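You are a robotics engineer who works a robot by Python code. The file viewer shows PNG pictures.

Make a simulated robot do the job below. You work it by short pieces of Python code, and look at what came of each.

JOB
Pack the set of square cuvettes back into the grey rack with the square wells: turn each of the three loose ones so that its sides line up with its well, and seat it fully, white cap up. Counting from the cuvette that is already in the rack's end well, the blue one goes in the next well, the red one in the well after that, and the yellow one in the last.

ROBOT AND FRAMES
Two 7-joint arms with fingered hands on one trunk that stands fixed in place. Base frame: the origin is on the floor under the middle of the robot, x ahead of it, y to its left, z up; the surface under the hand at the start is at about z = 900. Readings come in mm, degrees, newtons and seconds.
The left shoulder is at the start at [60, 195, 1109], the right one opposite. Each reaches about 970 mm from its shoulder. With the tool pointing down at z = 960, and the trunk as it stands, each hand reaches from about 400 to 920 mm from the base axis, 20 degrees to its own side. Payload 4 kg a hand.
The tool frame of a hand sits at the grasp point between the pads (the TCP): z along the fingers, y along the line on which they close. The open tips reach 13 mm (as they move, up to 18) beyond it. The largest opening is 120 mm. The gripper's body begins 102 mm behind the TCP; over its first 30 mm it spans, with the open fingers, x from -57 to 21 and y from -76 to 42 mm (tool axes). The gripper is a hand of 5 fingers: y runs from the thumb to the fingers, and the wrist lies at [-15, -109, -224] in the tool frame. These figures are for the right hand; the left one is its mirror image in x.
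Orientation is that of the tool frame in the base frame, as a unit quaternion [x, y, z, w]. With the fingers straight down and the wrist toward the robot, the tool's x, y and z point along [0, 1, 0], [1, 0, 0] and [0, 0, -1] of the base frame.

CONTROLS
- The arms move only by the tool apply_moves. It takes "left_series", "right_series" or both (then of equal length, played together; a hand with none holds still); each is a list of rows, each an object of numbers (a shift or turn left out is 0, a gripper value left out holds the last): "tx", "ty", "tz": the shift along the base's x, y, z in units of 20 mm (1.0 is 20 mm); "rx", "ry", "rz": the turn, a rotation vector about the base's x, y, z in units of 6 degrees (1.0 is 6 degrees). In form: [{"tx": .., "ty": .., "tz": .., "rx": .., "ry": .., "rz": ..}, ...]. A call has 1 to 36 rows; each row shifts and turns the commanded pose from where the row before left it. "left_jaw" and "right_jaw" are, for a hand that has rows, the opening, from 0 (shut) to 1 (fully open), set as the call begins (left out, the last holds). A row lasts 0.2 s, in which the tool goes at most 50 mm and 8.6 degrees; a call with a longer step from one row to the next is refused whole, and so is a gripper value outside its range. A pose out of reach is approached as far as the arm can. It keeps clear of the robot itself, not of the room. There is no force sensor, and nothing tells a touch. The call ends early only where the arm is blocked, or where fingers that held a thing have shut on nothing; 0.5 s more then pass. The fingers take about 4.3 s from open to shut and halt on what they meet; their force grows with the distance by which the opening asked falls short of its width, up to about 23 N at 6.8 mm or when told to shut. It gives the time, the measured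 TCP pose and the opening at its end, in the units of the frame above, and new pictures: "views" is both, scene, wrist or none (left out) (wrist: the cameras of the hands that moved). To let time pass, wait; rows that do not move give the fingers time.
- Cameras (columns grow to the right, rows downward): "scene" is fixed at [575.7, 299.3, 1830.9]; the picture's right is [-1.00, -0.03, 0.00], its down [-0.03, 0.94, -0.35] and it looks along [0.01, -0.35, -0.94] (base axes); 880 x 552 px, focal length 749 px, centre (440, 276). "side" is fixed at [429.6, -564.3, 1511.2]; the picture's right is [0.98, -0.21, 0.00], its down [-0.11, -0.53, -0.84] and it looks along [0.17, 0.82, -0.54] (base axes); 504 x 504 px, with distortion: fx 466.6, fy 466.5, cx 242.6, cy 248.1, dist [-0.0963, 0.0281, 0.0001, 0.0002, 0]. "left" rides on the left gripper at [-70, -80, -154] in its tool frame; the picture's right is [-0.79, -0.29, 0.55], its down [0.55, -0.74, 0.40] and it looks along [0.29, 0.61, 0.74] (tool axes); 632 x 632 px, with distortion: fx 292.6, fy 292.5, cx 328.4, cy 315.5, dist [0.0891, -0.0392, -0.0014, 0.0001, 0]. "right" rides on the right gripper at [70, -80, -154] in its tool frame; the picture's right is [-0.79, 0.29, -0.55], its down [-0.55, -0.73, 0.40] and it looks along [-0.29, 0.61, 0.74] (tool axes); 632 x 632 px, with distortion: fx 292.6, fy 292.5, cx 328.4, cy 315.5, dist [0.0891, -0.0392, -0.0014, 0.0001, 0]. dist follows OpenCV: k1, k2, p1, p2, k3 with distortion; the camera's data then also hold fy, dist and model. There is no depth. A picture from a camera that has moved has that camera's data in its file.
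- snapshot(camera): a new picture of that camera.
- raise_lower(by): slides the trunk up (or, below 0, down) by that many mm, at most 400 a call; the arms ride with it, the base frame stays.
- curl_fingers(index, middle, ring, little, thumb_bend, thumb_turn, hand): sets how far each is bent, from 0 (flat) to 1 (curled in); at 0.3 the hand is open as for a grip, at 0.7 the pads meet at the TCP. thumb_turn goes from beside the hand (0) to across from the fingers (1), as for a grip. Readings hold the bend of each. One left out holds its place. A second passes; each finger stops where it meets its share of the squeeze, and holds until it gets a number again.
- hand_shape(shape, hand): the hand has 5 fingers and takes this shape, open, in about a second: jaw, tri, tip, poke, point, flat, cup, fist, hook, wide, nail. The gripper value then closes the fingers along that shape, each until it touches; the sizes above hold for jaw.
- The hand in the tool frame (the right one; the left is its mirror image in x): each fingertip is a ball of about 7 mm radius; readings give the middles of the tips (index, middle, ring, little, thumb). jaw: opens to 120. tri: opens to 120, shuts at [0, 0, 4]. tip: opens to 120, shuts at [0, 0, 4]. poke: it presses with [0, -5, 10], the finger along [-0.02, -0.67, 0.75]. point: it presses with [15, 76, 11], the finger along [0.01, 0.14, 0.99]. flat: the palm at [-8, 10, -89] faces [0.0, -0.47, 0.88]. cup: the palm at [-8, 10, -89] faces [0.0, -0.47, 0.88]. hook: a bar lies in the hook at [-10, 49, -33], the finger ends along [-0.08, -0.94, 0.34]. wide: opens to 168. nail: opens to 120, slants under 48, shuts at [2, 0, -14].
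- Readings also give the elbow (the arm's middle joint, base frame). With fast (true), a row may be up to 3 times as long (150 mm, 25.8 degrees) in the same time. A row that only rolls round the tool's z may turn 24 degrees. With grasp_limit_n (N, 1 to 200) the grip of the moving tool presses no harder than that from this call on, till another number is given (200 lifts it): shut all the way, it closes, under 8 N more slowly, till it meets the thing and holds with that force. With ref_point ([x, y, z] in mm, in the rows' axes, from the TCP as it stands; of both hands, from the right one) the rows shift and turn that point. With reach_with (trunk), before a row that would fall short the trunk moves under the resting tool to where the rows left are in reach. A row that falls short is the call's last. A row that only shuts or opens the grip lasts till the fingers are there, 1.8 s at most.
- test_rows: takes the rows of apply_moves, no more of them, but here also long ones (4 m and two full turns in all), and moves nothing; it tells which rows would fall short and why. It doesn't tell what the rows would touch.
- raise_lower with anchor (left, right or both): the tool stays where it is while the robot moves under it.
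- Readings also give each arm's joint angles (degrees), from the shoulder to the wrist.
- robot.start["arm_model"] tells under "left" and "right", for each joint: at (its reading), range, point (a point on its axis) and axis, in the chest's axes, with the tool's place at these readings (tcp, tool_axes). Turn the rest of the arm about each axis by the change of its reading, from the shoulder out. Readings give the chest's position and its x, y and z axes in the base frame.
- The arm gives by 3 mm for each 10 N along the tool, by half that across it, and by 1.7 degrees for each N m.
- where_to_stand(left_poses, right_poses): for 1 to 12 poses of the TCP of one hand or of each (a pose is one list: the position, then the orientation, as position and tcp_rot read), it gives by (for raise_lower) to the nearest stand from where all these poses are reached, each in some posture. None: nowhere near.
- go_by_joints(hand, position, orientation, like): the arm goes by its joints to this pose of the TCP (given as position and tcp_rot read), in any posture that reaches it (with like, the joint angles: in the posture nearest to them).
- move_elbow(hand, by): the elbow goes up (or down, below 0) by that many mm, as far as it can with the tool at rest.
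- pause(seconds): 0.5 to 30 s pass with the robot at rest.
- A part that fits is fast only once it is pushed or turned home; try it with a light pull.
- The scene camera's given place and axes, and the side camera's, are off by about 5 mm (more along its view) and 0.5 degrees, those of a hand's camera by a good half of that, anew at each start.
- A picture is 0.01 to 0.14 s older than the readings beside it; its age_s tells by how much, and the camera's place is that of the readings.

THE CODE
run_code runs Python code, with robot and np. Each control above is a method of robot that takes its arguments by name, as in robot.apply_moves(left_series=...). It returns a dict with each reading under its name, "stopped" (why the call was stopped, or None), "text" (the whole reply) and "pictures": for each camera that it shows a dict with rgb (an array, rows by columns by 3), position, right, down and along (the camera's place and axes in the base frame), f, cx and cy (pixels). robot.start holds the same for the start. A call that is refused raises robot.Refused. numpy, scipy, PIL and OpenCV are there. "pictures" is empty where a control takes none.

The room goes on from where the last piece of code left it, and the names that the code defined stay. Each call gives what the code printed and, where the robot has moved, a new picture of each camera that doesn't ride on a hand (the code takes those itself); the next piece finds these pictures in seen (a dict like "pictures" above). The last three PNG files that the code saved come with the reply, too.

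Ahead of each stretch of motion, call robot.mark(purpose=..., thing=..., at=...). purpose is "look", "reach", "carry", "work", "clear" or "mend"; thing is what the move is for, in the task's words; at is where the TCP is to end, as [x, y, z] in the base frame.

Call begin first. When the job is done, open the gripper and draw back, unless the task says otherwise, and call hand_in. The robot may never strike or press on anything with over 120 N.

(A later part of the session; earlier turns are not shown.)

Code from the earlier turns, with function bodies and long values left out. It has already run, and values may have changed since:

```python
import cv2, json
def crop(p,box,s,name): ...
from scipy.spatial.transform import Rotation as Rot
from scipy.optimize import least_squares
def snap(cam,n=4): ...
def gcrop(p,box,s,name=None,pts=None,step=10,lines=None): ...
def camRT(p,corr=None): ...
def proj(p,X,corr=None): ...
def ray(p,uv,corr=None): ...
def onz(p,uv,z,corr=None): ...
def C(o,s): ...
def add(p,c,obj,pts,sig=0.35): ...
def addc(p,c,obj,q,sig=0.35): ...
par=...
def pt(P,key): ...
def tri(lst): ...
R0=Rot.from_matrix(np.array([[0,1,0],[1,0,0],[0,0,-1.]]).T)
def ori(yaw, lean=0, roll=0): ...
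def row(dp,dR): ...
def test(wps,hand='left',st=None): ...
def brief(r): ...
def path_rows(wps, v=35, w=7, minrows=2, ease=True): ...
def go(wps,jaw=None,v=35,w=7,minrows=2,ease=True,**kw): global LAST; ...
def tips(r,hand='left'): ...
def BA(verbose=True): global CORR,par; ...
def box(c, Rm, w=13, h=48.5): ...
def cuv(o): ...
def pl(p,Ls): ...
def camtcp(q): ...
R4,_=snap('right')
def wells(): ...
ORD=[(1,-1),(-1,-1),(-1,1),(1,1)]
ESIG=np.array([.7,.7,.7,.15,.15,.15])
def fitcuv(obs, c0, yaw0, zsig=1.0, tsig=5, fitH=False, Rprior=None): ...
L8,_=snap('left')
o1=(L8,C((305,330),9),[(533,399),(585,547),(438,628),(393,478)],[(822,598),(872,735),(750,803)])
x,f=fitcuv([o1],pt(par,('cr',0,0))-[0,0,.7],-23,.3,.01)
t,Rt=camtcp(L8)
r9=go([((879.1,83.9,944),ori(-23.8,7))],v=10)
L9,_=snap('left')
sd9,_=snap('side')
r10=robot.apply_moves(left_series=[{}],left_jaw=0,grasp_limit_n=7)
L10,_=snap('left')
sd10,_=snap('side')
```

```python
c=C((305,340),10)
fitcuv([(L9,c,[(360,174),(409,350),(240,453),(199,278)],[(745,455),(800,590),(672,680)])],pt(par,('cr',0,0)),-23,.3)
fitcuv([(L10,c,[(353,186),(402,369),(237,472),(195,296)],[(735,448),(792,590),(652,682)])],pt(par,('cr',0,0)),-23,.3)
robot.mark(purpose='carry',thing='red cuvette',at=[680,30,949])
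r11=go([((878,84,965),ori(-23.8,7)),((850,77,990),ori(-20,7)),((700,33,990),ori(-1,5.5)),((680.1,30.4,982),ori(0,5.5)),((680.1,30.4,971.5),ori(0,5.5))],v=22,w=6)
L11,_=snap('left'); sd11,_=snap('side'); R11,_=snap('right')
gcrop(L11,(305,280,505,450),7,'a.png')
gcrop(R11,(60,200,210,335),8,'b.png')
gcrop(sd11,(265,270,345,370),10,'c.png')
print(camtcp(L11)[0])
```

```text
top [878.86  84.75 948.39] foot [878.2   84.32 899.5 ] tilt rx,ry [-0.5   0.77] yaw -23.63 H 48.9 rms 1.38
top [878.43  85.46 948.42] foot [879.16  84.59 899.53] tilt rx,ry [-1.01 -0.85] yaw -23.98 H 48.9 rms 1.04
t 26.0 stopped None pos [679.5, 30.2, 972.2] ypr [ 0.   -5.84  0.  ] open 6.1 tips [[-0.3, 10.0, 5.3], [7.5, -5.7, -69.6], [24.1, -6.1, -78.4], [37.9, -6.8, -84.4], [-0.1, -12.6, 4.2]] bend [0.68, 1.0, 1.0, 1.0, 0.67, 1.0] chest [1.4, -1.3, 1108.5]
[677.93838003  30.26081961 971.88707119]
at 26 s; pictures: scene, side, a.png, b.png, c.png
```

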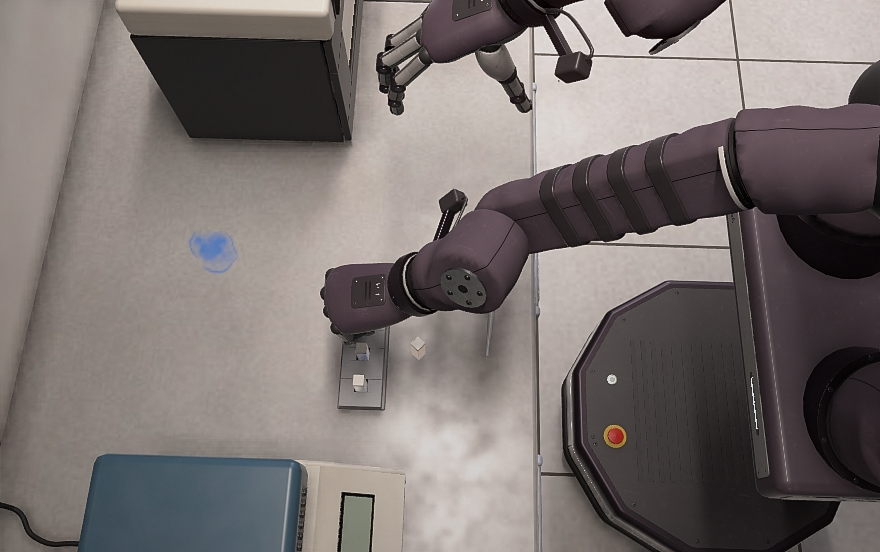

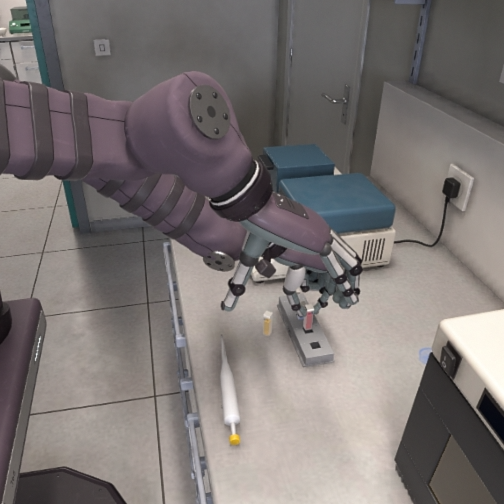

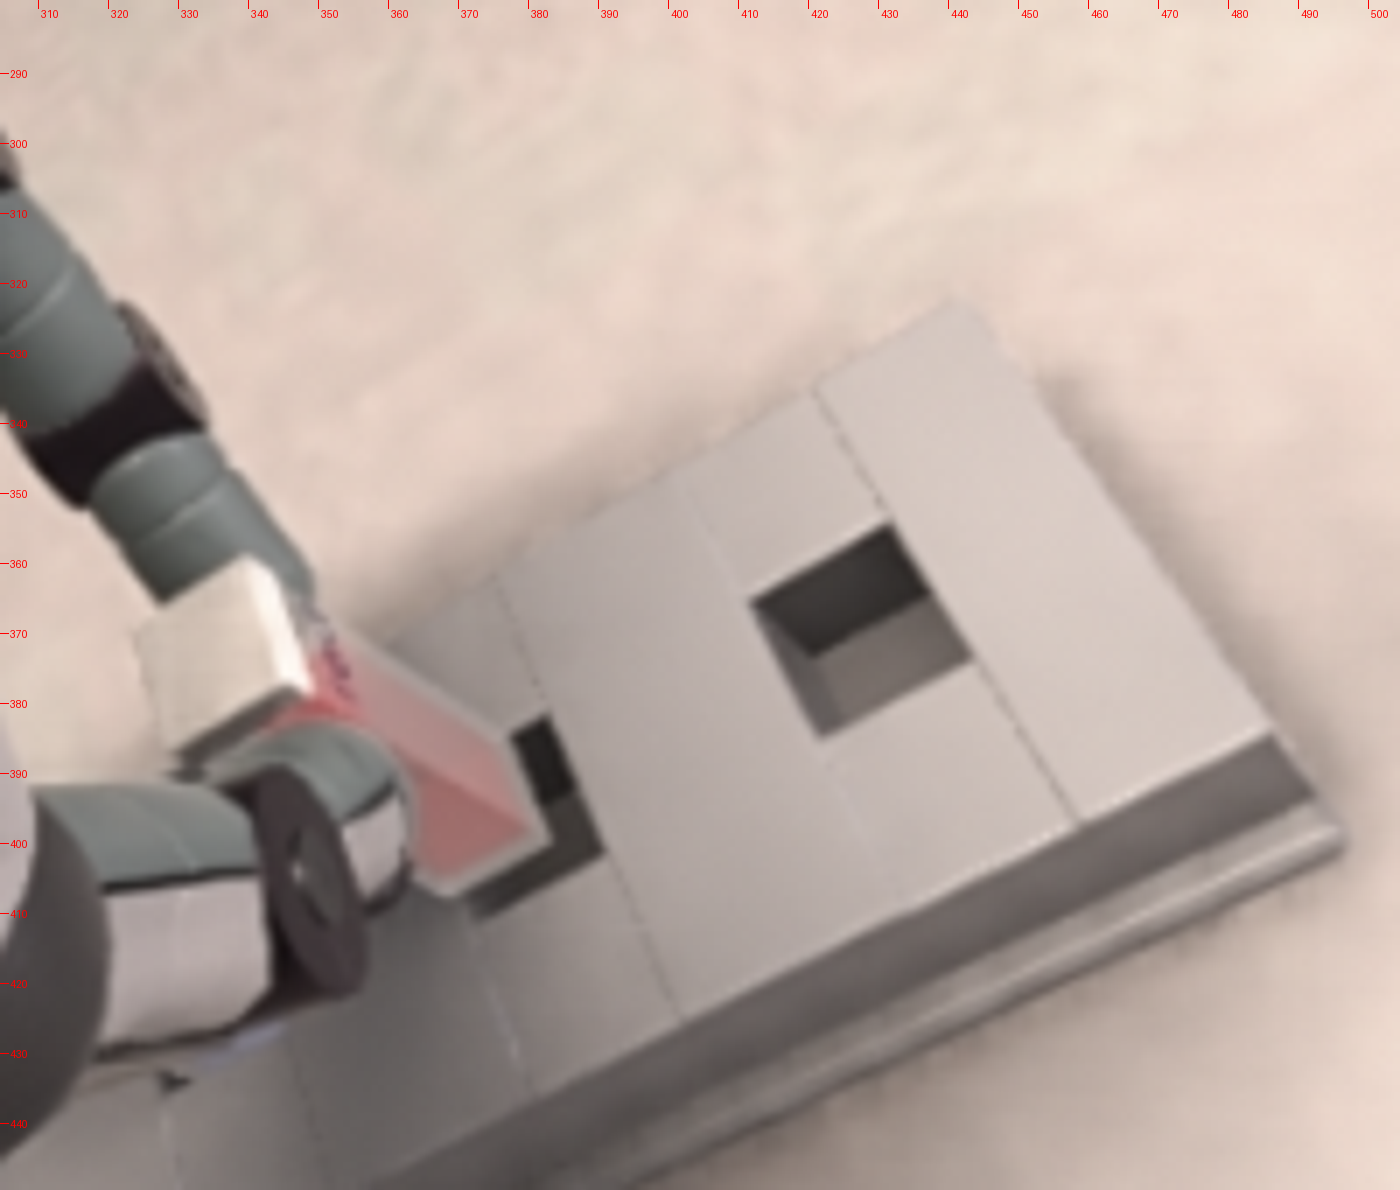

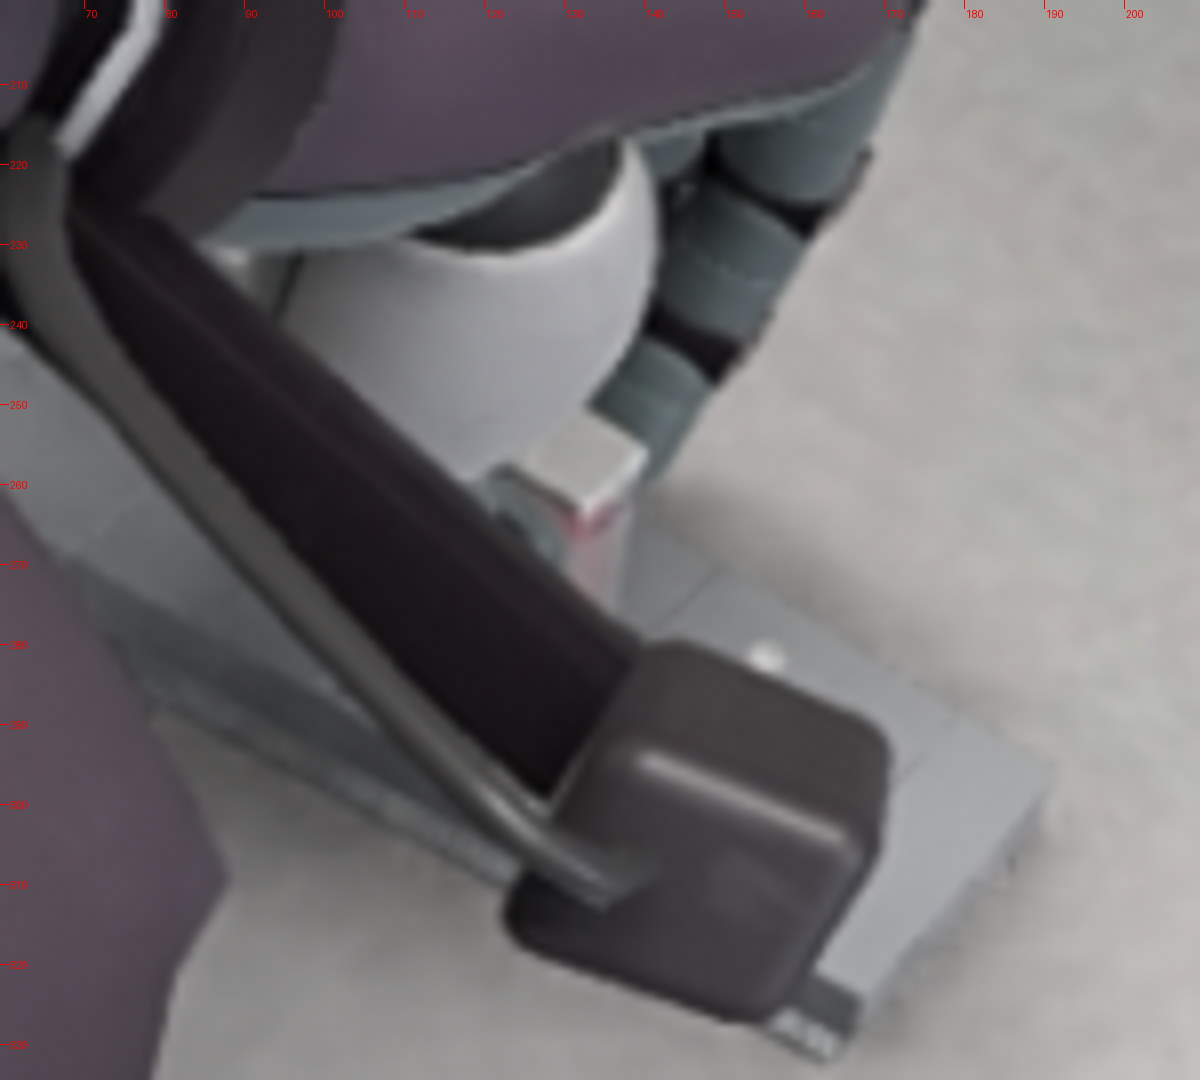

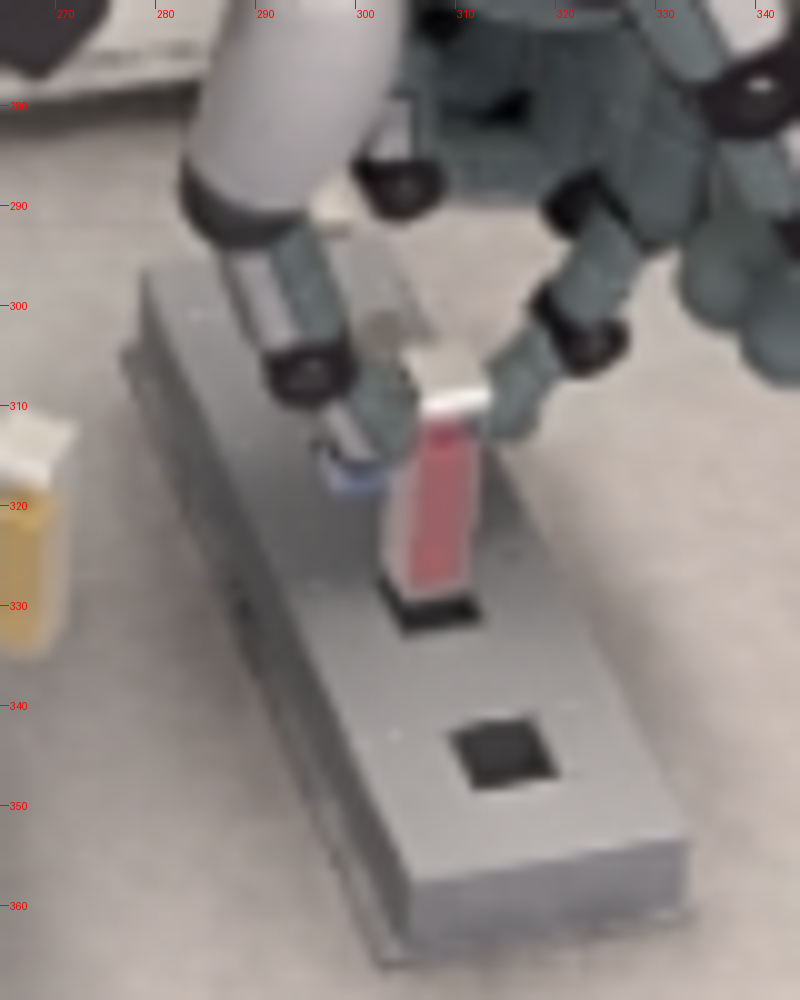

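```python
def fitE(p,c,items):
    X=[];U=[]
    for o,pts in items:
        for (sx,sy),q in zip(ORD,pts):
            if q is not None: X.append(pt(par,(o,sx,sy)));U.append(c(*q))
    X=np.array(X);U=np.array(U)
    s=least_squares(lambda e:np.r_[((proj(p,X,CORR[p['name']]+e)-U)/.4).ravel(),e/ESIG],np.zeros(6))
    p['E']=s.x; print('E',s.x.round(2),'rms',np.sqrt(np.mean(s.fun**2)).round(2))
c=C((305,280),7)
fitE(L11,c,[('W3',[(890,521),(975,659),(821,741),(747,602)]),('W2',[(548,713),(608,853),(474,923),None]),('R',[(958,296),(1272,734),None,None])])
o1=(L11,c,[(246,555),(283,684),(168,755),(133,629)],[(505,732),(554,841),(445,897)])
o2=(R4,C((60,200),8),[(646,450),(587,502),(519,461),(586,409)],[])
o3=(sd11,C((265,270),10),[(487,388),(424,398)],[(468,591),(405,599)])
fitcuv([o1],[679,31,976.6],0,.5)
fitcuv([o1,o2,o3],[679,31,976.6],0,.7)
print(pt(par,('W2',0,0)))
```

```text
E [-0.7  -0.36  0.36  0.05 -0.1   0.07] rms 0.61
top [678.19  32.28 976.48] foot [678.69  32.38 927.58] tilt rx,ry [ 0.12 -0.59] yaw -0.35 H 48.9 rms 0.61
top [677.33  30.87 978.05] foot [677.9   31.74 929.16] tilt rx,ry [ 1.01 -0.66] yaw -0.86 H 48.9 rms 2.81
[679.02581959  30.9644589  922.5399997 ]
at 26 s; pictures: none, as the robot has not moved
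```

```python
fitcuv([o1,o3],[679,31,976.6],0,.7)
r12=go([((680.6,29.1,967.5),ori(0.2,5.3))],v=5,minrows=2)
L12,_=snap('left'); sd12,_=snap('side')
gcrop(L12,(305,280,505,450),7,'a.png')
gcrop(sd12,(265,270,345,370),10,'c.png')
```

```text
top [677.72  31.97 977.13] foot [678.34  32.18 928.23] tilt rx,ry [ 0.24 -0.73] yaw -0.41 H 48.9 rms 0.68
t 27.3 stopped None pos [681.1, 27.5, 967.8] ypr [ 0.   -5.76 -0.08] open 6.1 tips [[-0.3, 10.0, 5.3], [7.5, -5.7, -69.6], [24.1, -6.1, -78.4], [37.9, -6.8, -84.4], [-0.1, -12.6, 4.2]] bend [0.68, 1.0, 1.0, 1.0, 0.67, 1.0] chest [1.4, -1.3, 1108.5]
at 27 s; pictures: scene, side, a.png, c.png
```

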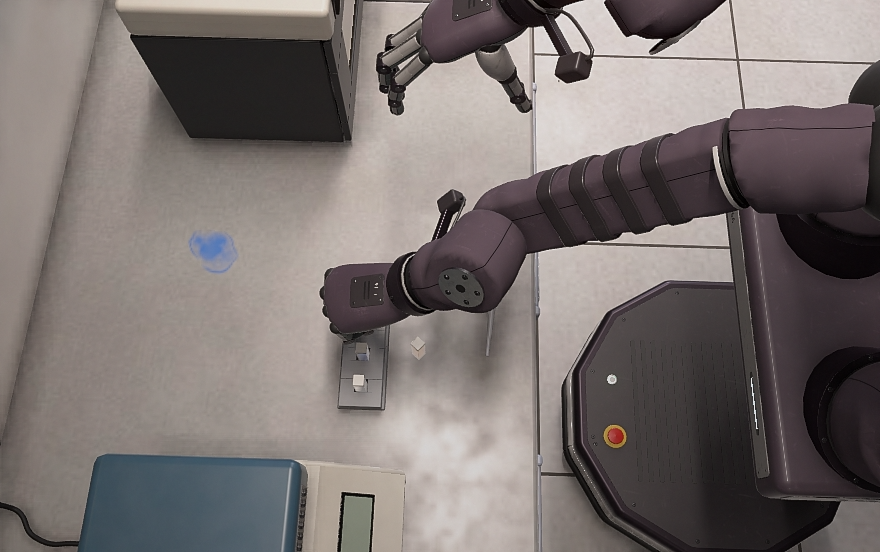

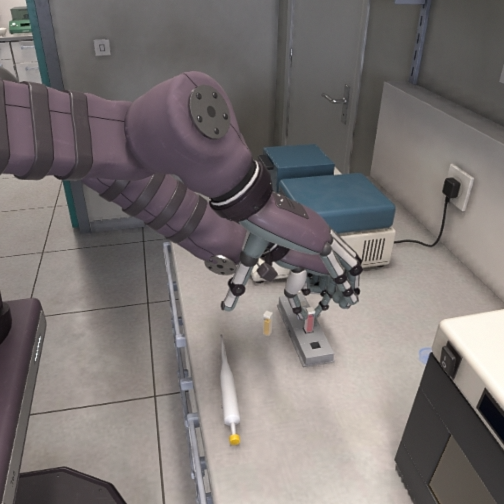

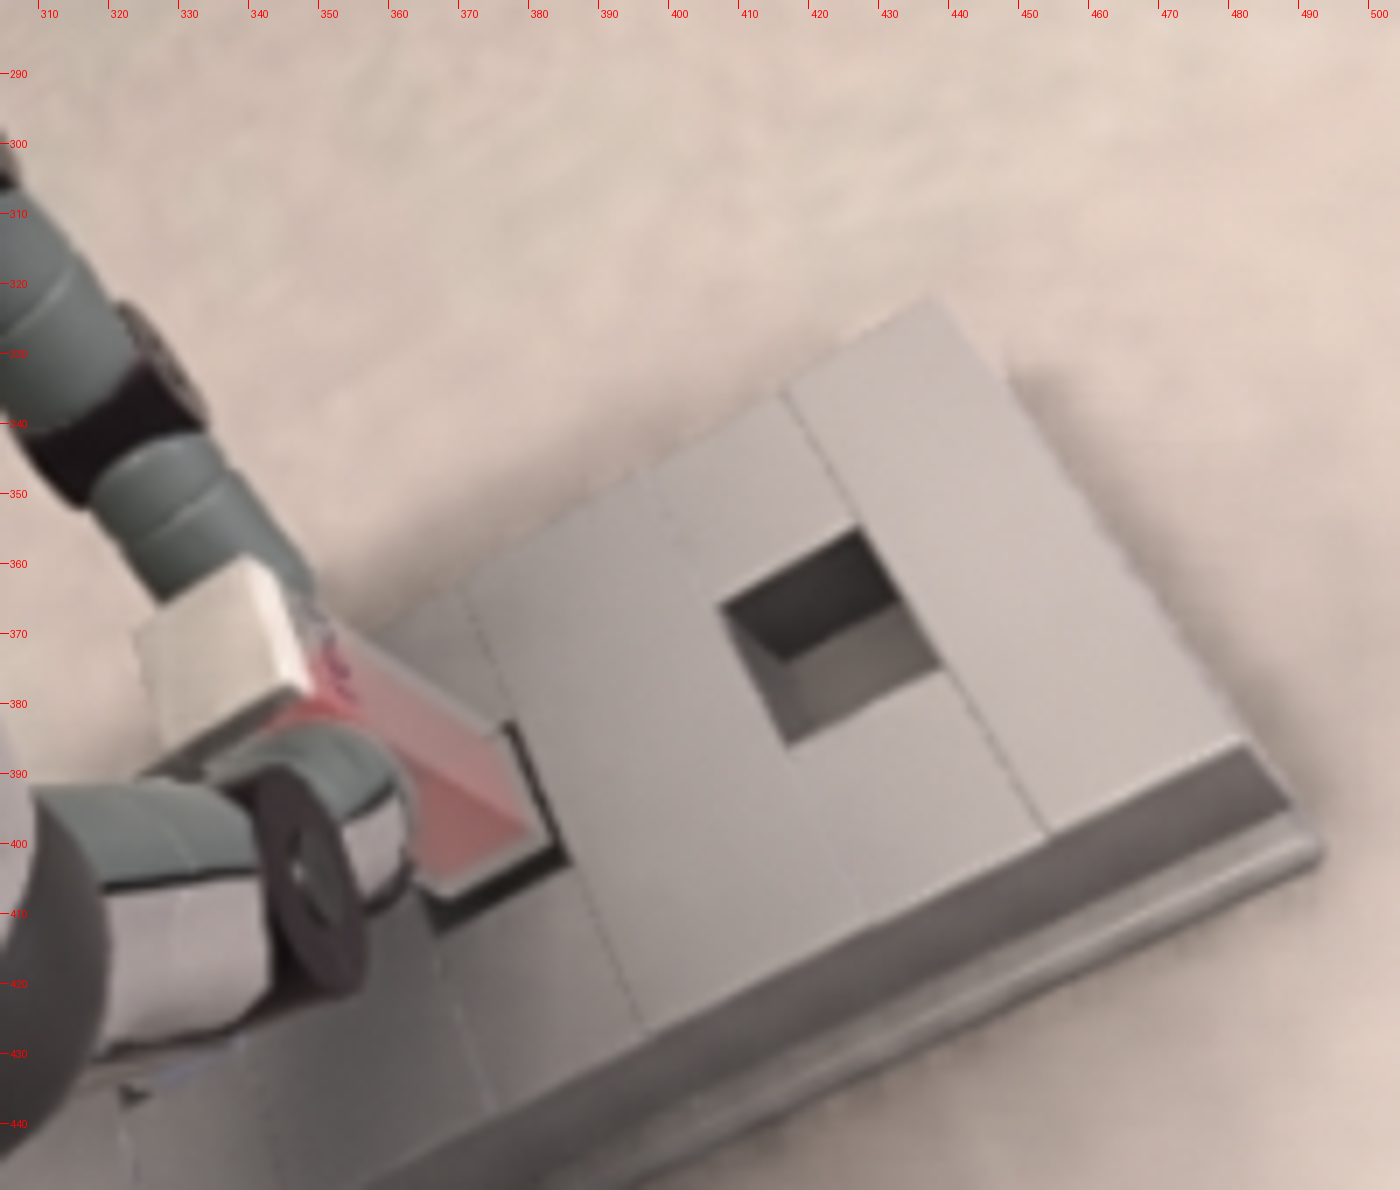

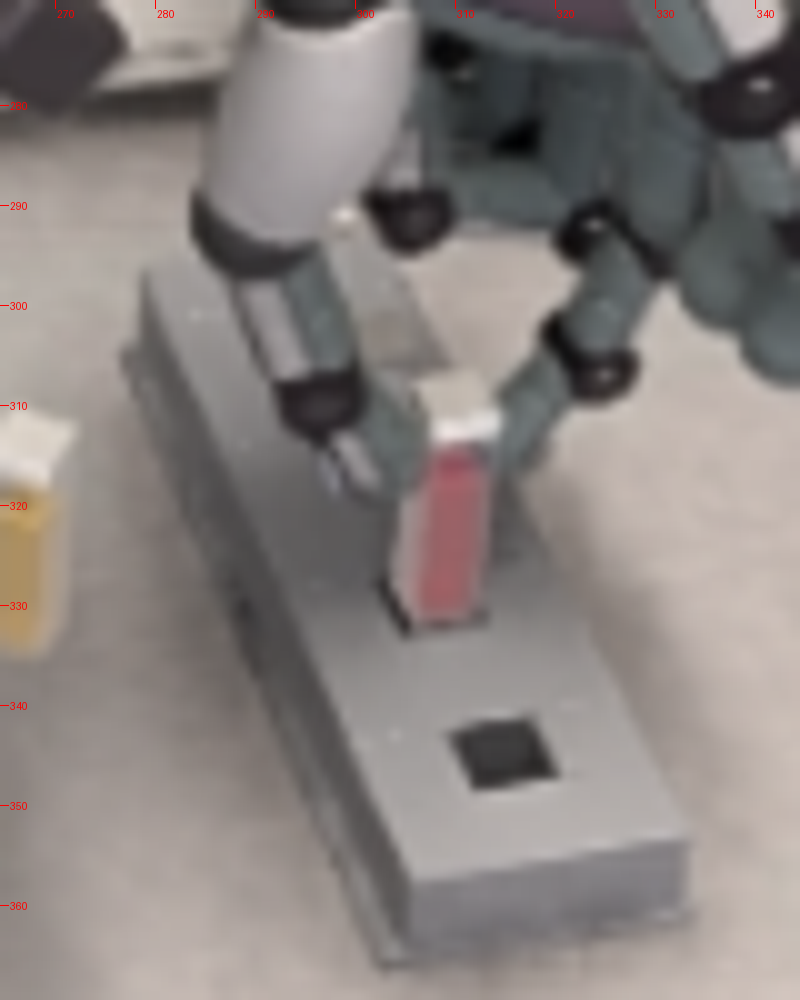

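```python
L12,r=snap('left'); sd12,_=snap('side')
gcrop(L12,(305,280,505,450),7,'a.png')
c=C((305,280),7)
fitE(L12,c,[('W3',[(858,523),(945,665),(788,750),(716,606)]),('W2',[(512,718),(575,863),(437,936),None]),('R',[(930,291),(1244,741),None,None])])
o1=(L12,c,[(246,555),(283,684),(168,755),(133,629)],[(505,732),(554,841),(445,897)])
o3=(sd12,C((265,270),10),[(499,413),(435,423)],[(478,616),(415,624)])
fitcuv([o1],[679,31,972.6],0,.5)
fitcuv([o1,o3],[679,31,972.6],0,.7)
print(camtcp(L12)[0])
```

```text
E [ 0.04  0.88  0.46 -0.14  0.03  0.17] rms 0.83
top [679.32  29.75 972.36] foot [679.73  29.98 923.46] tilt rx,ry [ 0.27 -0.48] yaw -0.4 H 48.9 rms 0.68
top [679.06  29.58 972.76] foot [679.54  29.86 923.86] tilt rx,ry [ 0.33 -0.56] yaw -0.36 H 48.9 rms 0.68
[681.24451161  28.04437301 968.26995164]
at 27 s; pictures: a.png
```

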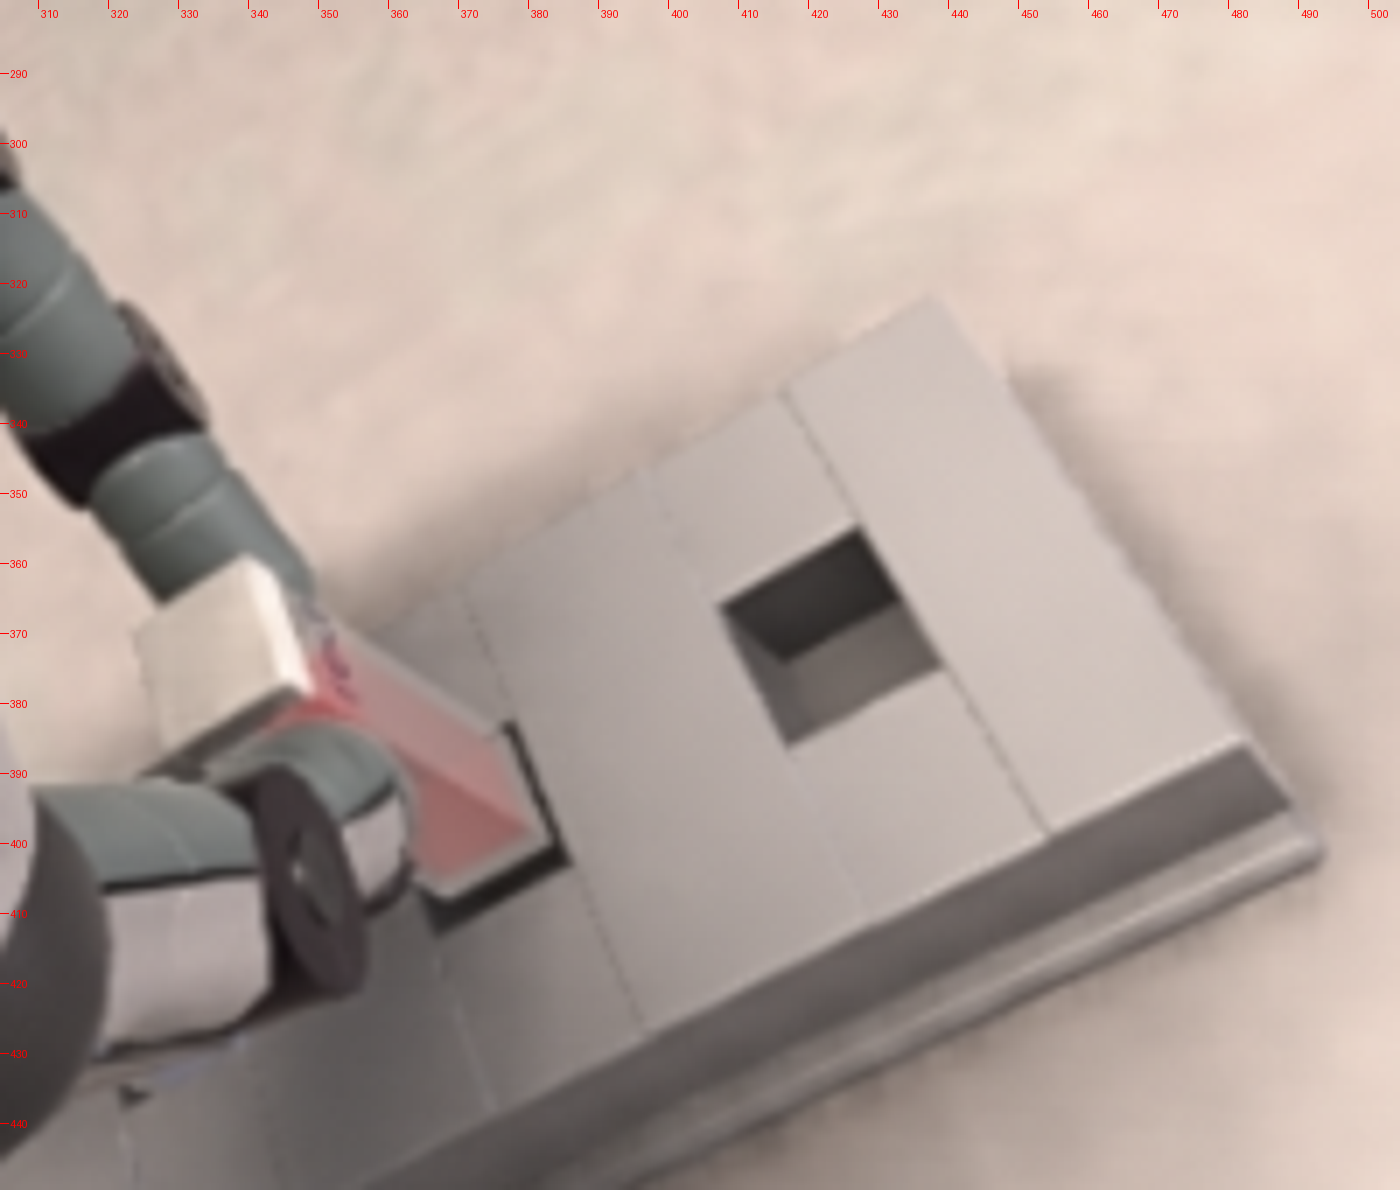

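```python
def slip(a,b,bx=(326,360,362,384)):
    A=cv2.cvtColor(a['rgb'],cv2.COLOR_RGB2GRAY);B=cv2.cvtColor(b['rgb'],cv2.COLOR_RGB2GRAY)
    T=cv2.resize(A[bx[1]:bx[3],bx[0]:bx[2]],None,fx=4,fy=4,interpolation=cv2.INTER_CUBIC)
    I=cv2.resize(B[bx[1]-6:bx[3]+6,bx[0]-6:bx[2]+6],None,fx=4,fy=4,interpolation=cv2.INTER_CUBIC)
    m=cv2.matchTemplate(I,T,cv2.TM_CCOEFF_NORMED);_,v,_,l=cv2.minMaxLoc(m)
    return np.array(l)/4-6,v
r=go([((680.3,29.7,967),ori(0.2,5.3)),((680.3,29.7,962.5),ori(0.2,5.3))],v=2,minrows=3,ease=False)
L13,_=snap('left',2); d,v=slip(L12,L13); print(d,v)
if np.abs(d).max()<0.6 and v>0.95:
    r=go([((680.4,29.7,948.4),ori(0.2,5.3))],v=6)
    L13,_=snap('left'); print(slip(L12,L13))
sd13,_=snap('side')
gcrop(L13,(305,280,505,450),6,'a.png')
gcrop(sd13,(265,270,345,370),10,'c.png',pts=np.vstack(pl(sd13,box(np.r_[pt(par,('W2',0,0))[:2],par['c0z']],Rot.identity())[:1])))
print(camtcp(L13)[0])
```

```text
t 28.9 stopped None pos [679.9, 29.7, 962.4] ypr [ 0.   -5.76 -0.08] open 6.1 tips [[-0.3, 10.0, 5.3], [7.5, -5.7, -69.6], [24.1, -6.1, -78.4], [37.9, -6.8, -84.4], [-0.1, -12.6, 4.2]] bend [0.68, 1.0, 1.0, 1.0, 0.67, 1.0] chest [1.4, -1.3, 1108.5]
[0. 0.] 0.9925139546394348
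t 30.1 stopped None pos [680.9, 30.9, 948.2] ypr [ 0.   -5.76 -0.08] open 6.1 tips [[-0.3, 10.0, 5.3], [7.5, -5.7, -69.6], [24.1, -6.1, -78.4], [37.9, -6.8, -84.4], [-0.1, -12.6, 4.2]] bend [0.68, 1.0, 1.0, 1.0, 0.67, 1.0] chest [1.4, -1.3, 1108.5]
(array([0., 0.]), 0.9506092667579651)
[679.86831151  29.71401523 947.97073777]
at 30 s; pictures: scene, side, a.png, c.png
```

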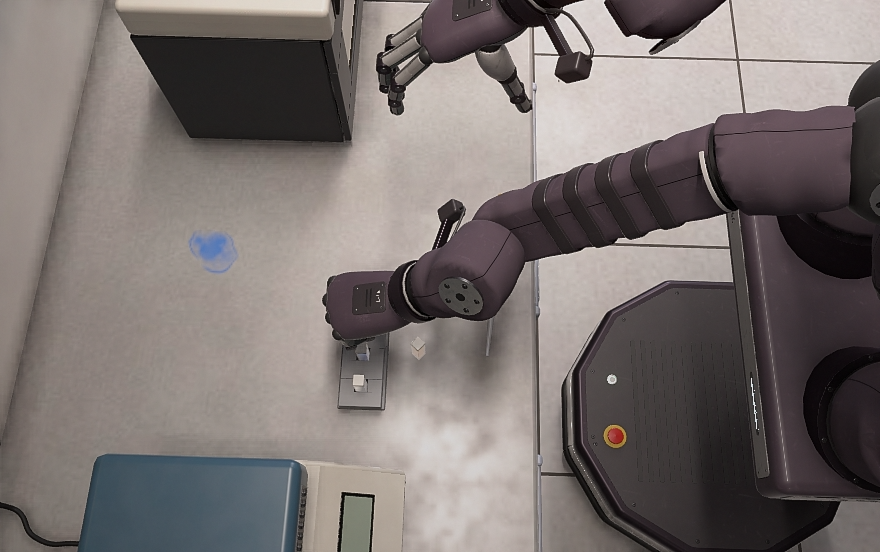

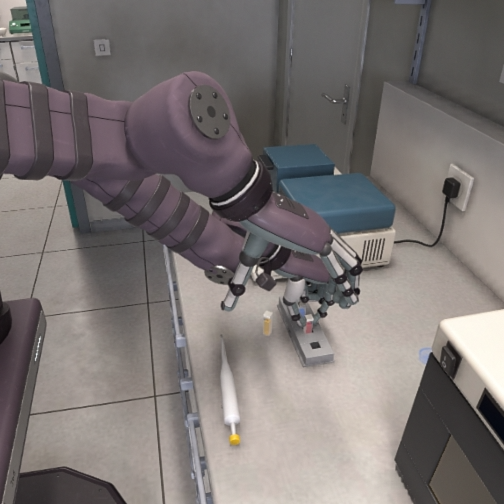

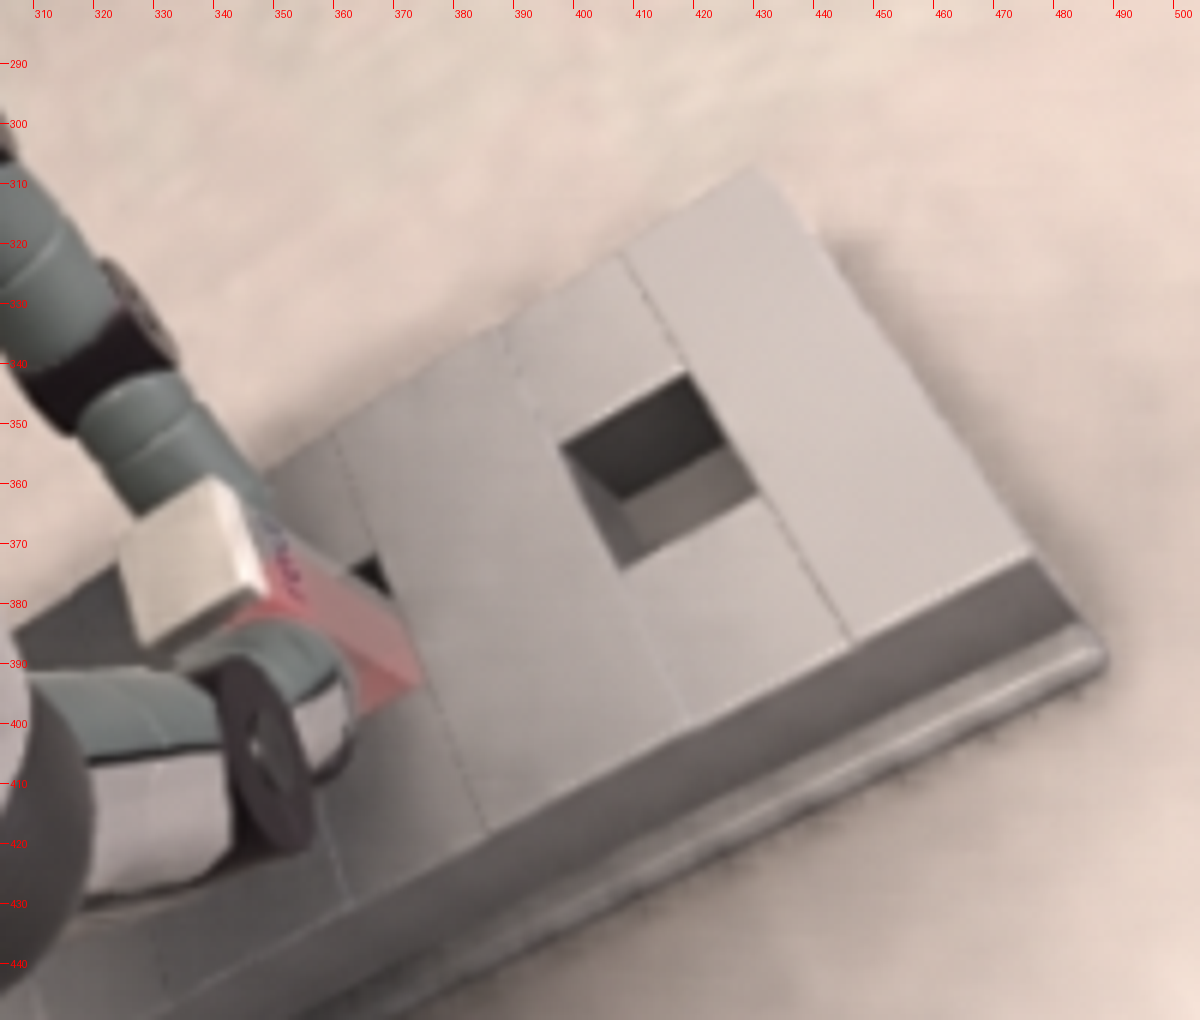

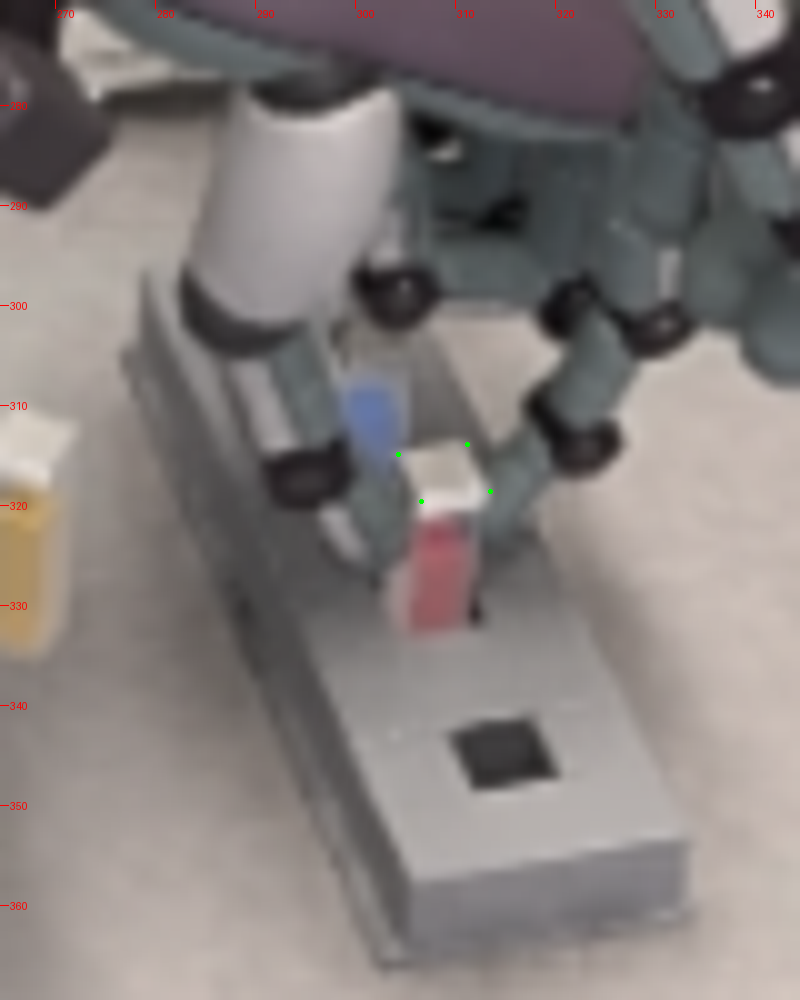

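```python
robot.mark(purpose='clear',thing='red cuvette',at=[680,30,980])
r=robot.apply_moves(left_series=[{}],left_jaw=0.25); LAST=r; brief(r); print(r['left_elbow'],r['left_joint angles'])
L14,_=snap('left',2); gcrop(L14,(305,280,505,450),4,'c.png')
robot.mark(purpose='reach',thing='yellow cuvette',at=[611,61,943])
if r['left_opening']>27:
    r15=go([((680.4,29.7,976),ori(0.2,5.3)),((672,33,990),ori(-4,5)),((617,58,990),ori(-39,0)),((611,61.2,972),ori(-41.1,0))],v=20,w=6)
    L15,_=snap('left'); sd15,_=snap('side')
    gcrop(L15,(305,330,415,440),9,'a.png',pts=np.vstack(pl(L15,cuv('cy'))))
    gcrop(sd15,(235,260,345,370),8,'b.png',pts=proj(sd15,tips(r15)[[0,4]],CORR['side']))
    print(camtcp(L15)[0],r15['left_elbow'],r15['left_joint angles'])
```

```text
t 31.6 stopped None pos [680.9, 31.1, 948.1] ypr [ 0.   -5.76 -0.08] open 31.1 tips [[0.3, 23.0, 3.7], [8.4, -7.0, -55.4], [23.7, -10.5, -65.8], [36.3, -10.7, -73.2], [0.6, -22.9, 3.9]] bend [0.59, 0.93, 0.95, 0.96, 0.59, 1.0] chest [1.4, -1.3, 1108.5]
[241.9, 22.2, 1356.1] [-58.3, 56.0, -47.2, 101.7, -4.3, 3.7, 33.8]
t 34.5 stopped None pos [609.3, 62.0, 973.1] ypr [-40.82  -0.2    0.16] open 31.1 tips [[0.3, 23.0, 3.7], [8.4, -7.0, -55.4], [23.7, -10.5, -65.8], [36.3, -10.7, -73.2], [0.6, -22.9, 3.9]] bend [0.59, 0.93, 0.95, 0.96, 0.59, 1.0] chest [2.1, -0.8, 1108.7]
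[609.0509503   60.54928566 971.65250358] [251.7, 250.8, 1399.3] [-13.0, 28.0, 4.5, 110.3, -17.2, 14.4, -14.0]
at 34 s; pictures: scene, side, c.png, a.png, b.png
```

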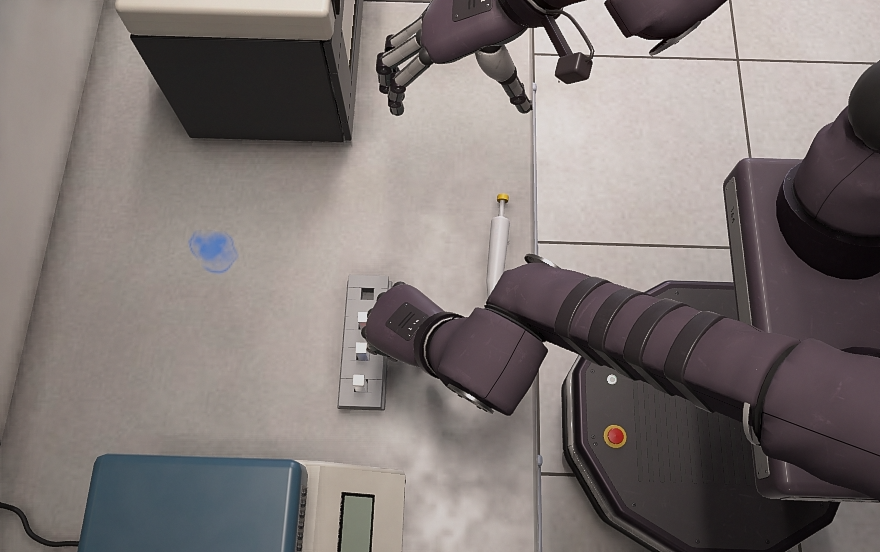

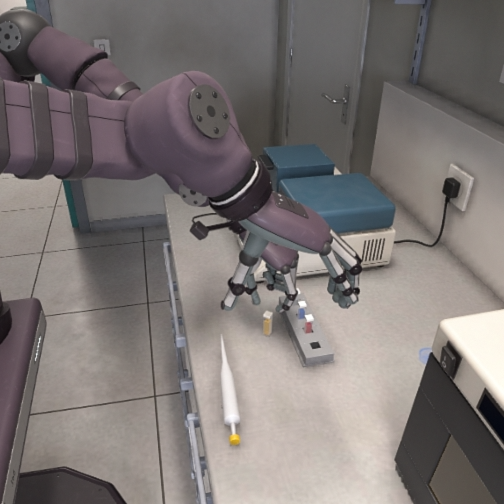

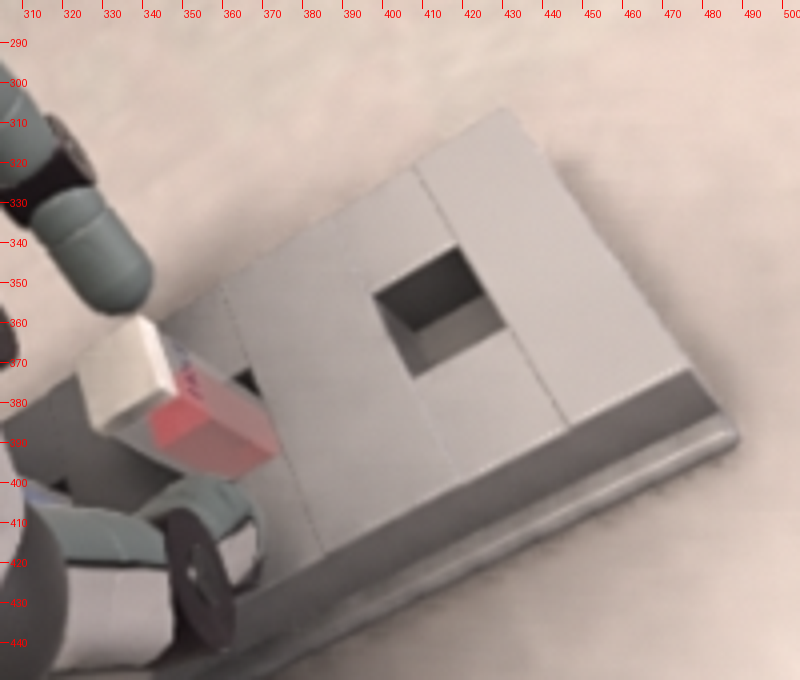

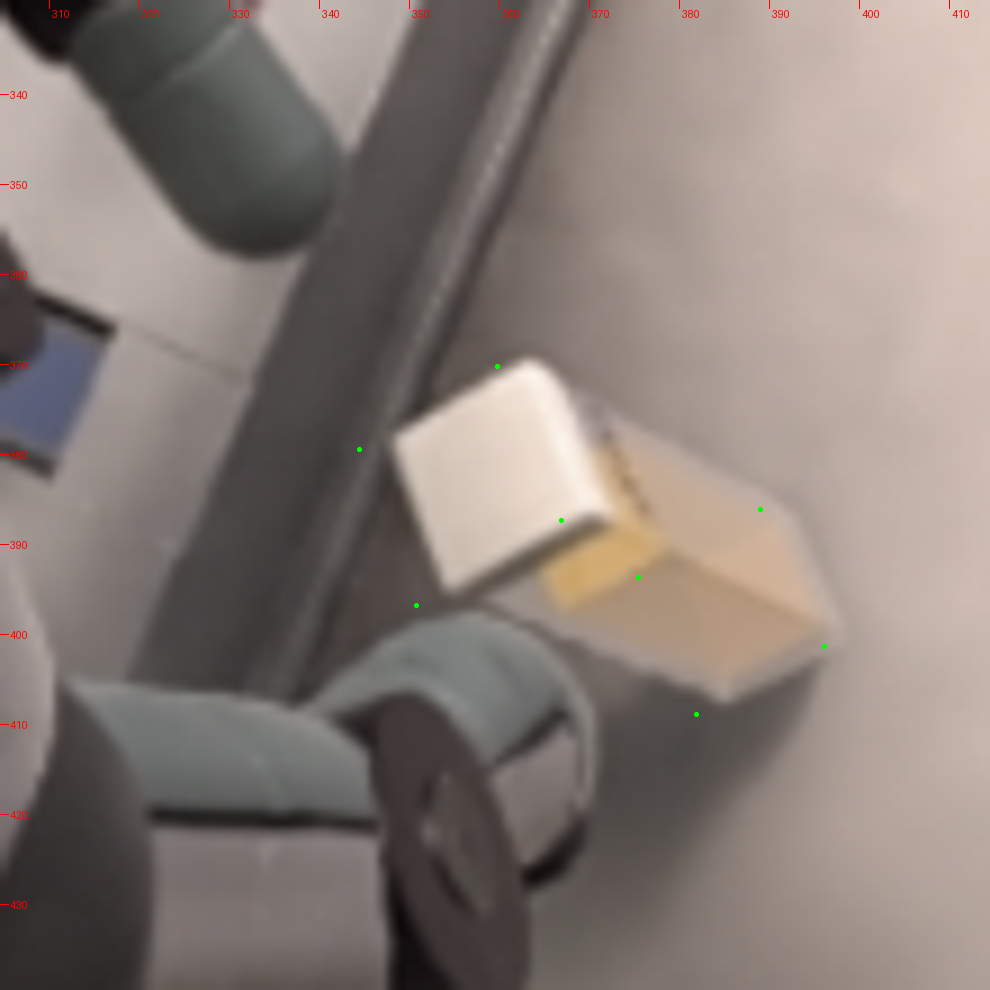

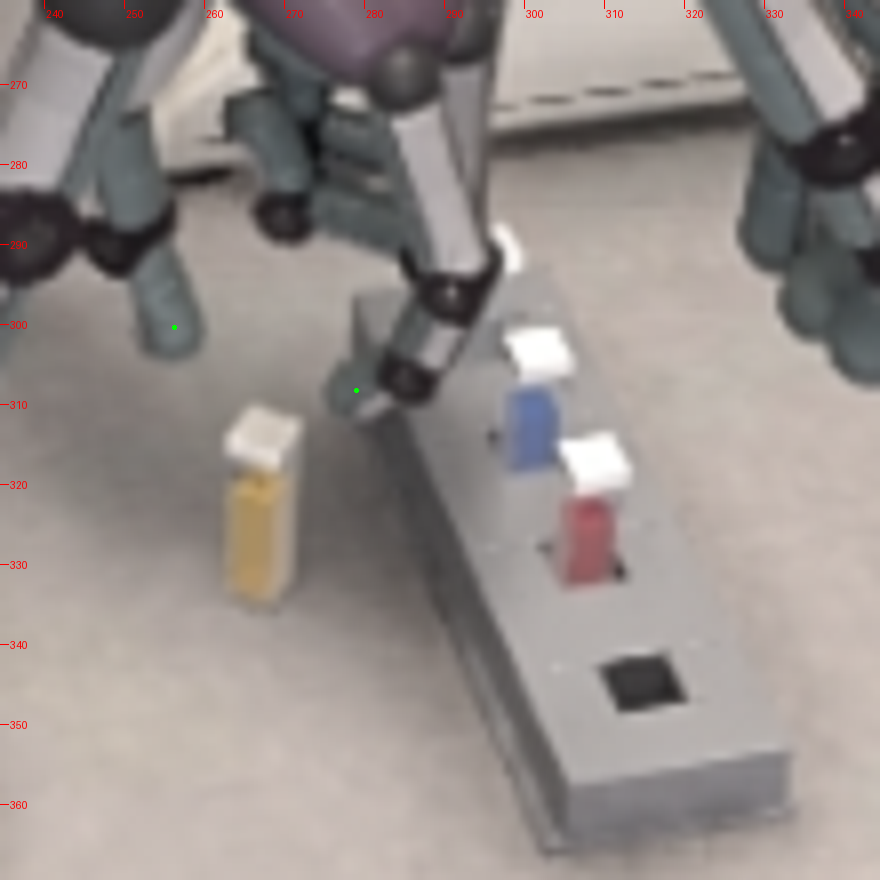

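```python
o1=(L15,C((305,330),9),[(527,357),(587,512),(449,595),(391,437)],[(790,505),(848,636),(725,704)])
for dz in (0,-1):
    x,f=fitcuv([o1],pt(par,('cy',0,0))+[0,0,dz],-41,.3,.01)
    t,Rt=camtcp(L15); print(Rot.from_euler('z',41.1,degrees=True).apply(x[:3]-t),(Rt*R0.inv()).as_euler('ZYX',degrees=True))
gcrop(L15,(290,200,430,420),5,'a.png',pts=np.vstack(pl(L15,wells())))
print(test([((610,61,944),ori(-41)),((610,61,990),ori(-41)),((650,-3,992),ori(-10)),((680,-10,985),ori(0)),((680,-10,949),ori(0)),((680,-10,990),ori(0)),((560,190,1100),ori(-15))],st=LAST))
```

```text
top [608.25  60.33 948.55] foot [608.25  60.33 899.65] tilt rx,ry [-0. -0.] yaw -41.67 H 48.9 rms 0.48
[ -0.45806696  -0.69306656 -23.10154751] [-40.91690706  -0.13802798   0.21219275]
top [608.77  60.31 947.6 ] foot [608.77  60.31 898.7 ] tilt rx,ry [-0.  0.] yaw -41.67 H 48.9 rms 0.45
[ -0.05533551  -0.35971155 -24.05418333] [-40.91690706  -0.13802798   0.21219275]
every row is in reach
left fingertips at the last pose, as now bent (base frame): [[584.0, 184.0, 1094.0], [557.0, 199.0, 1155.0], [558.0, 216.0, 1165.0], [560.0, 229.0, 1172.0], [539.0, 196.0, 1095.0]]
at 34 s; pictures: scene, side, a.png
```

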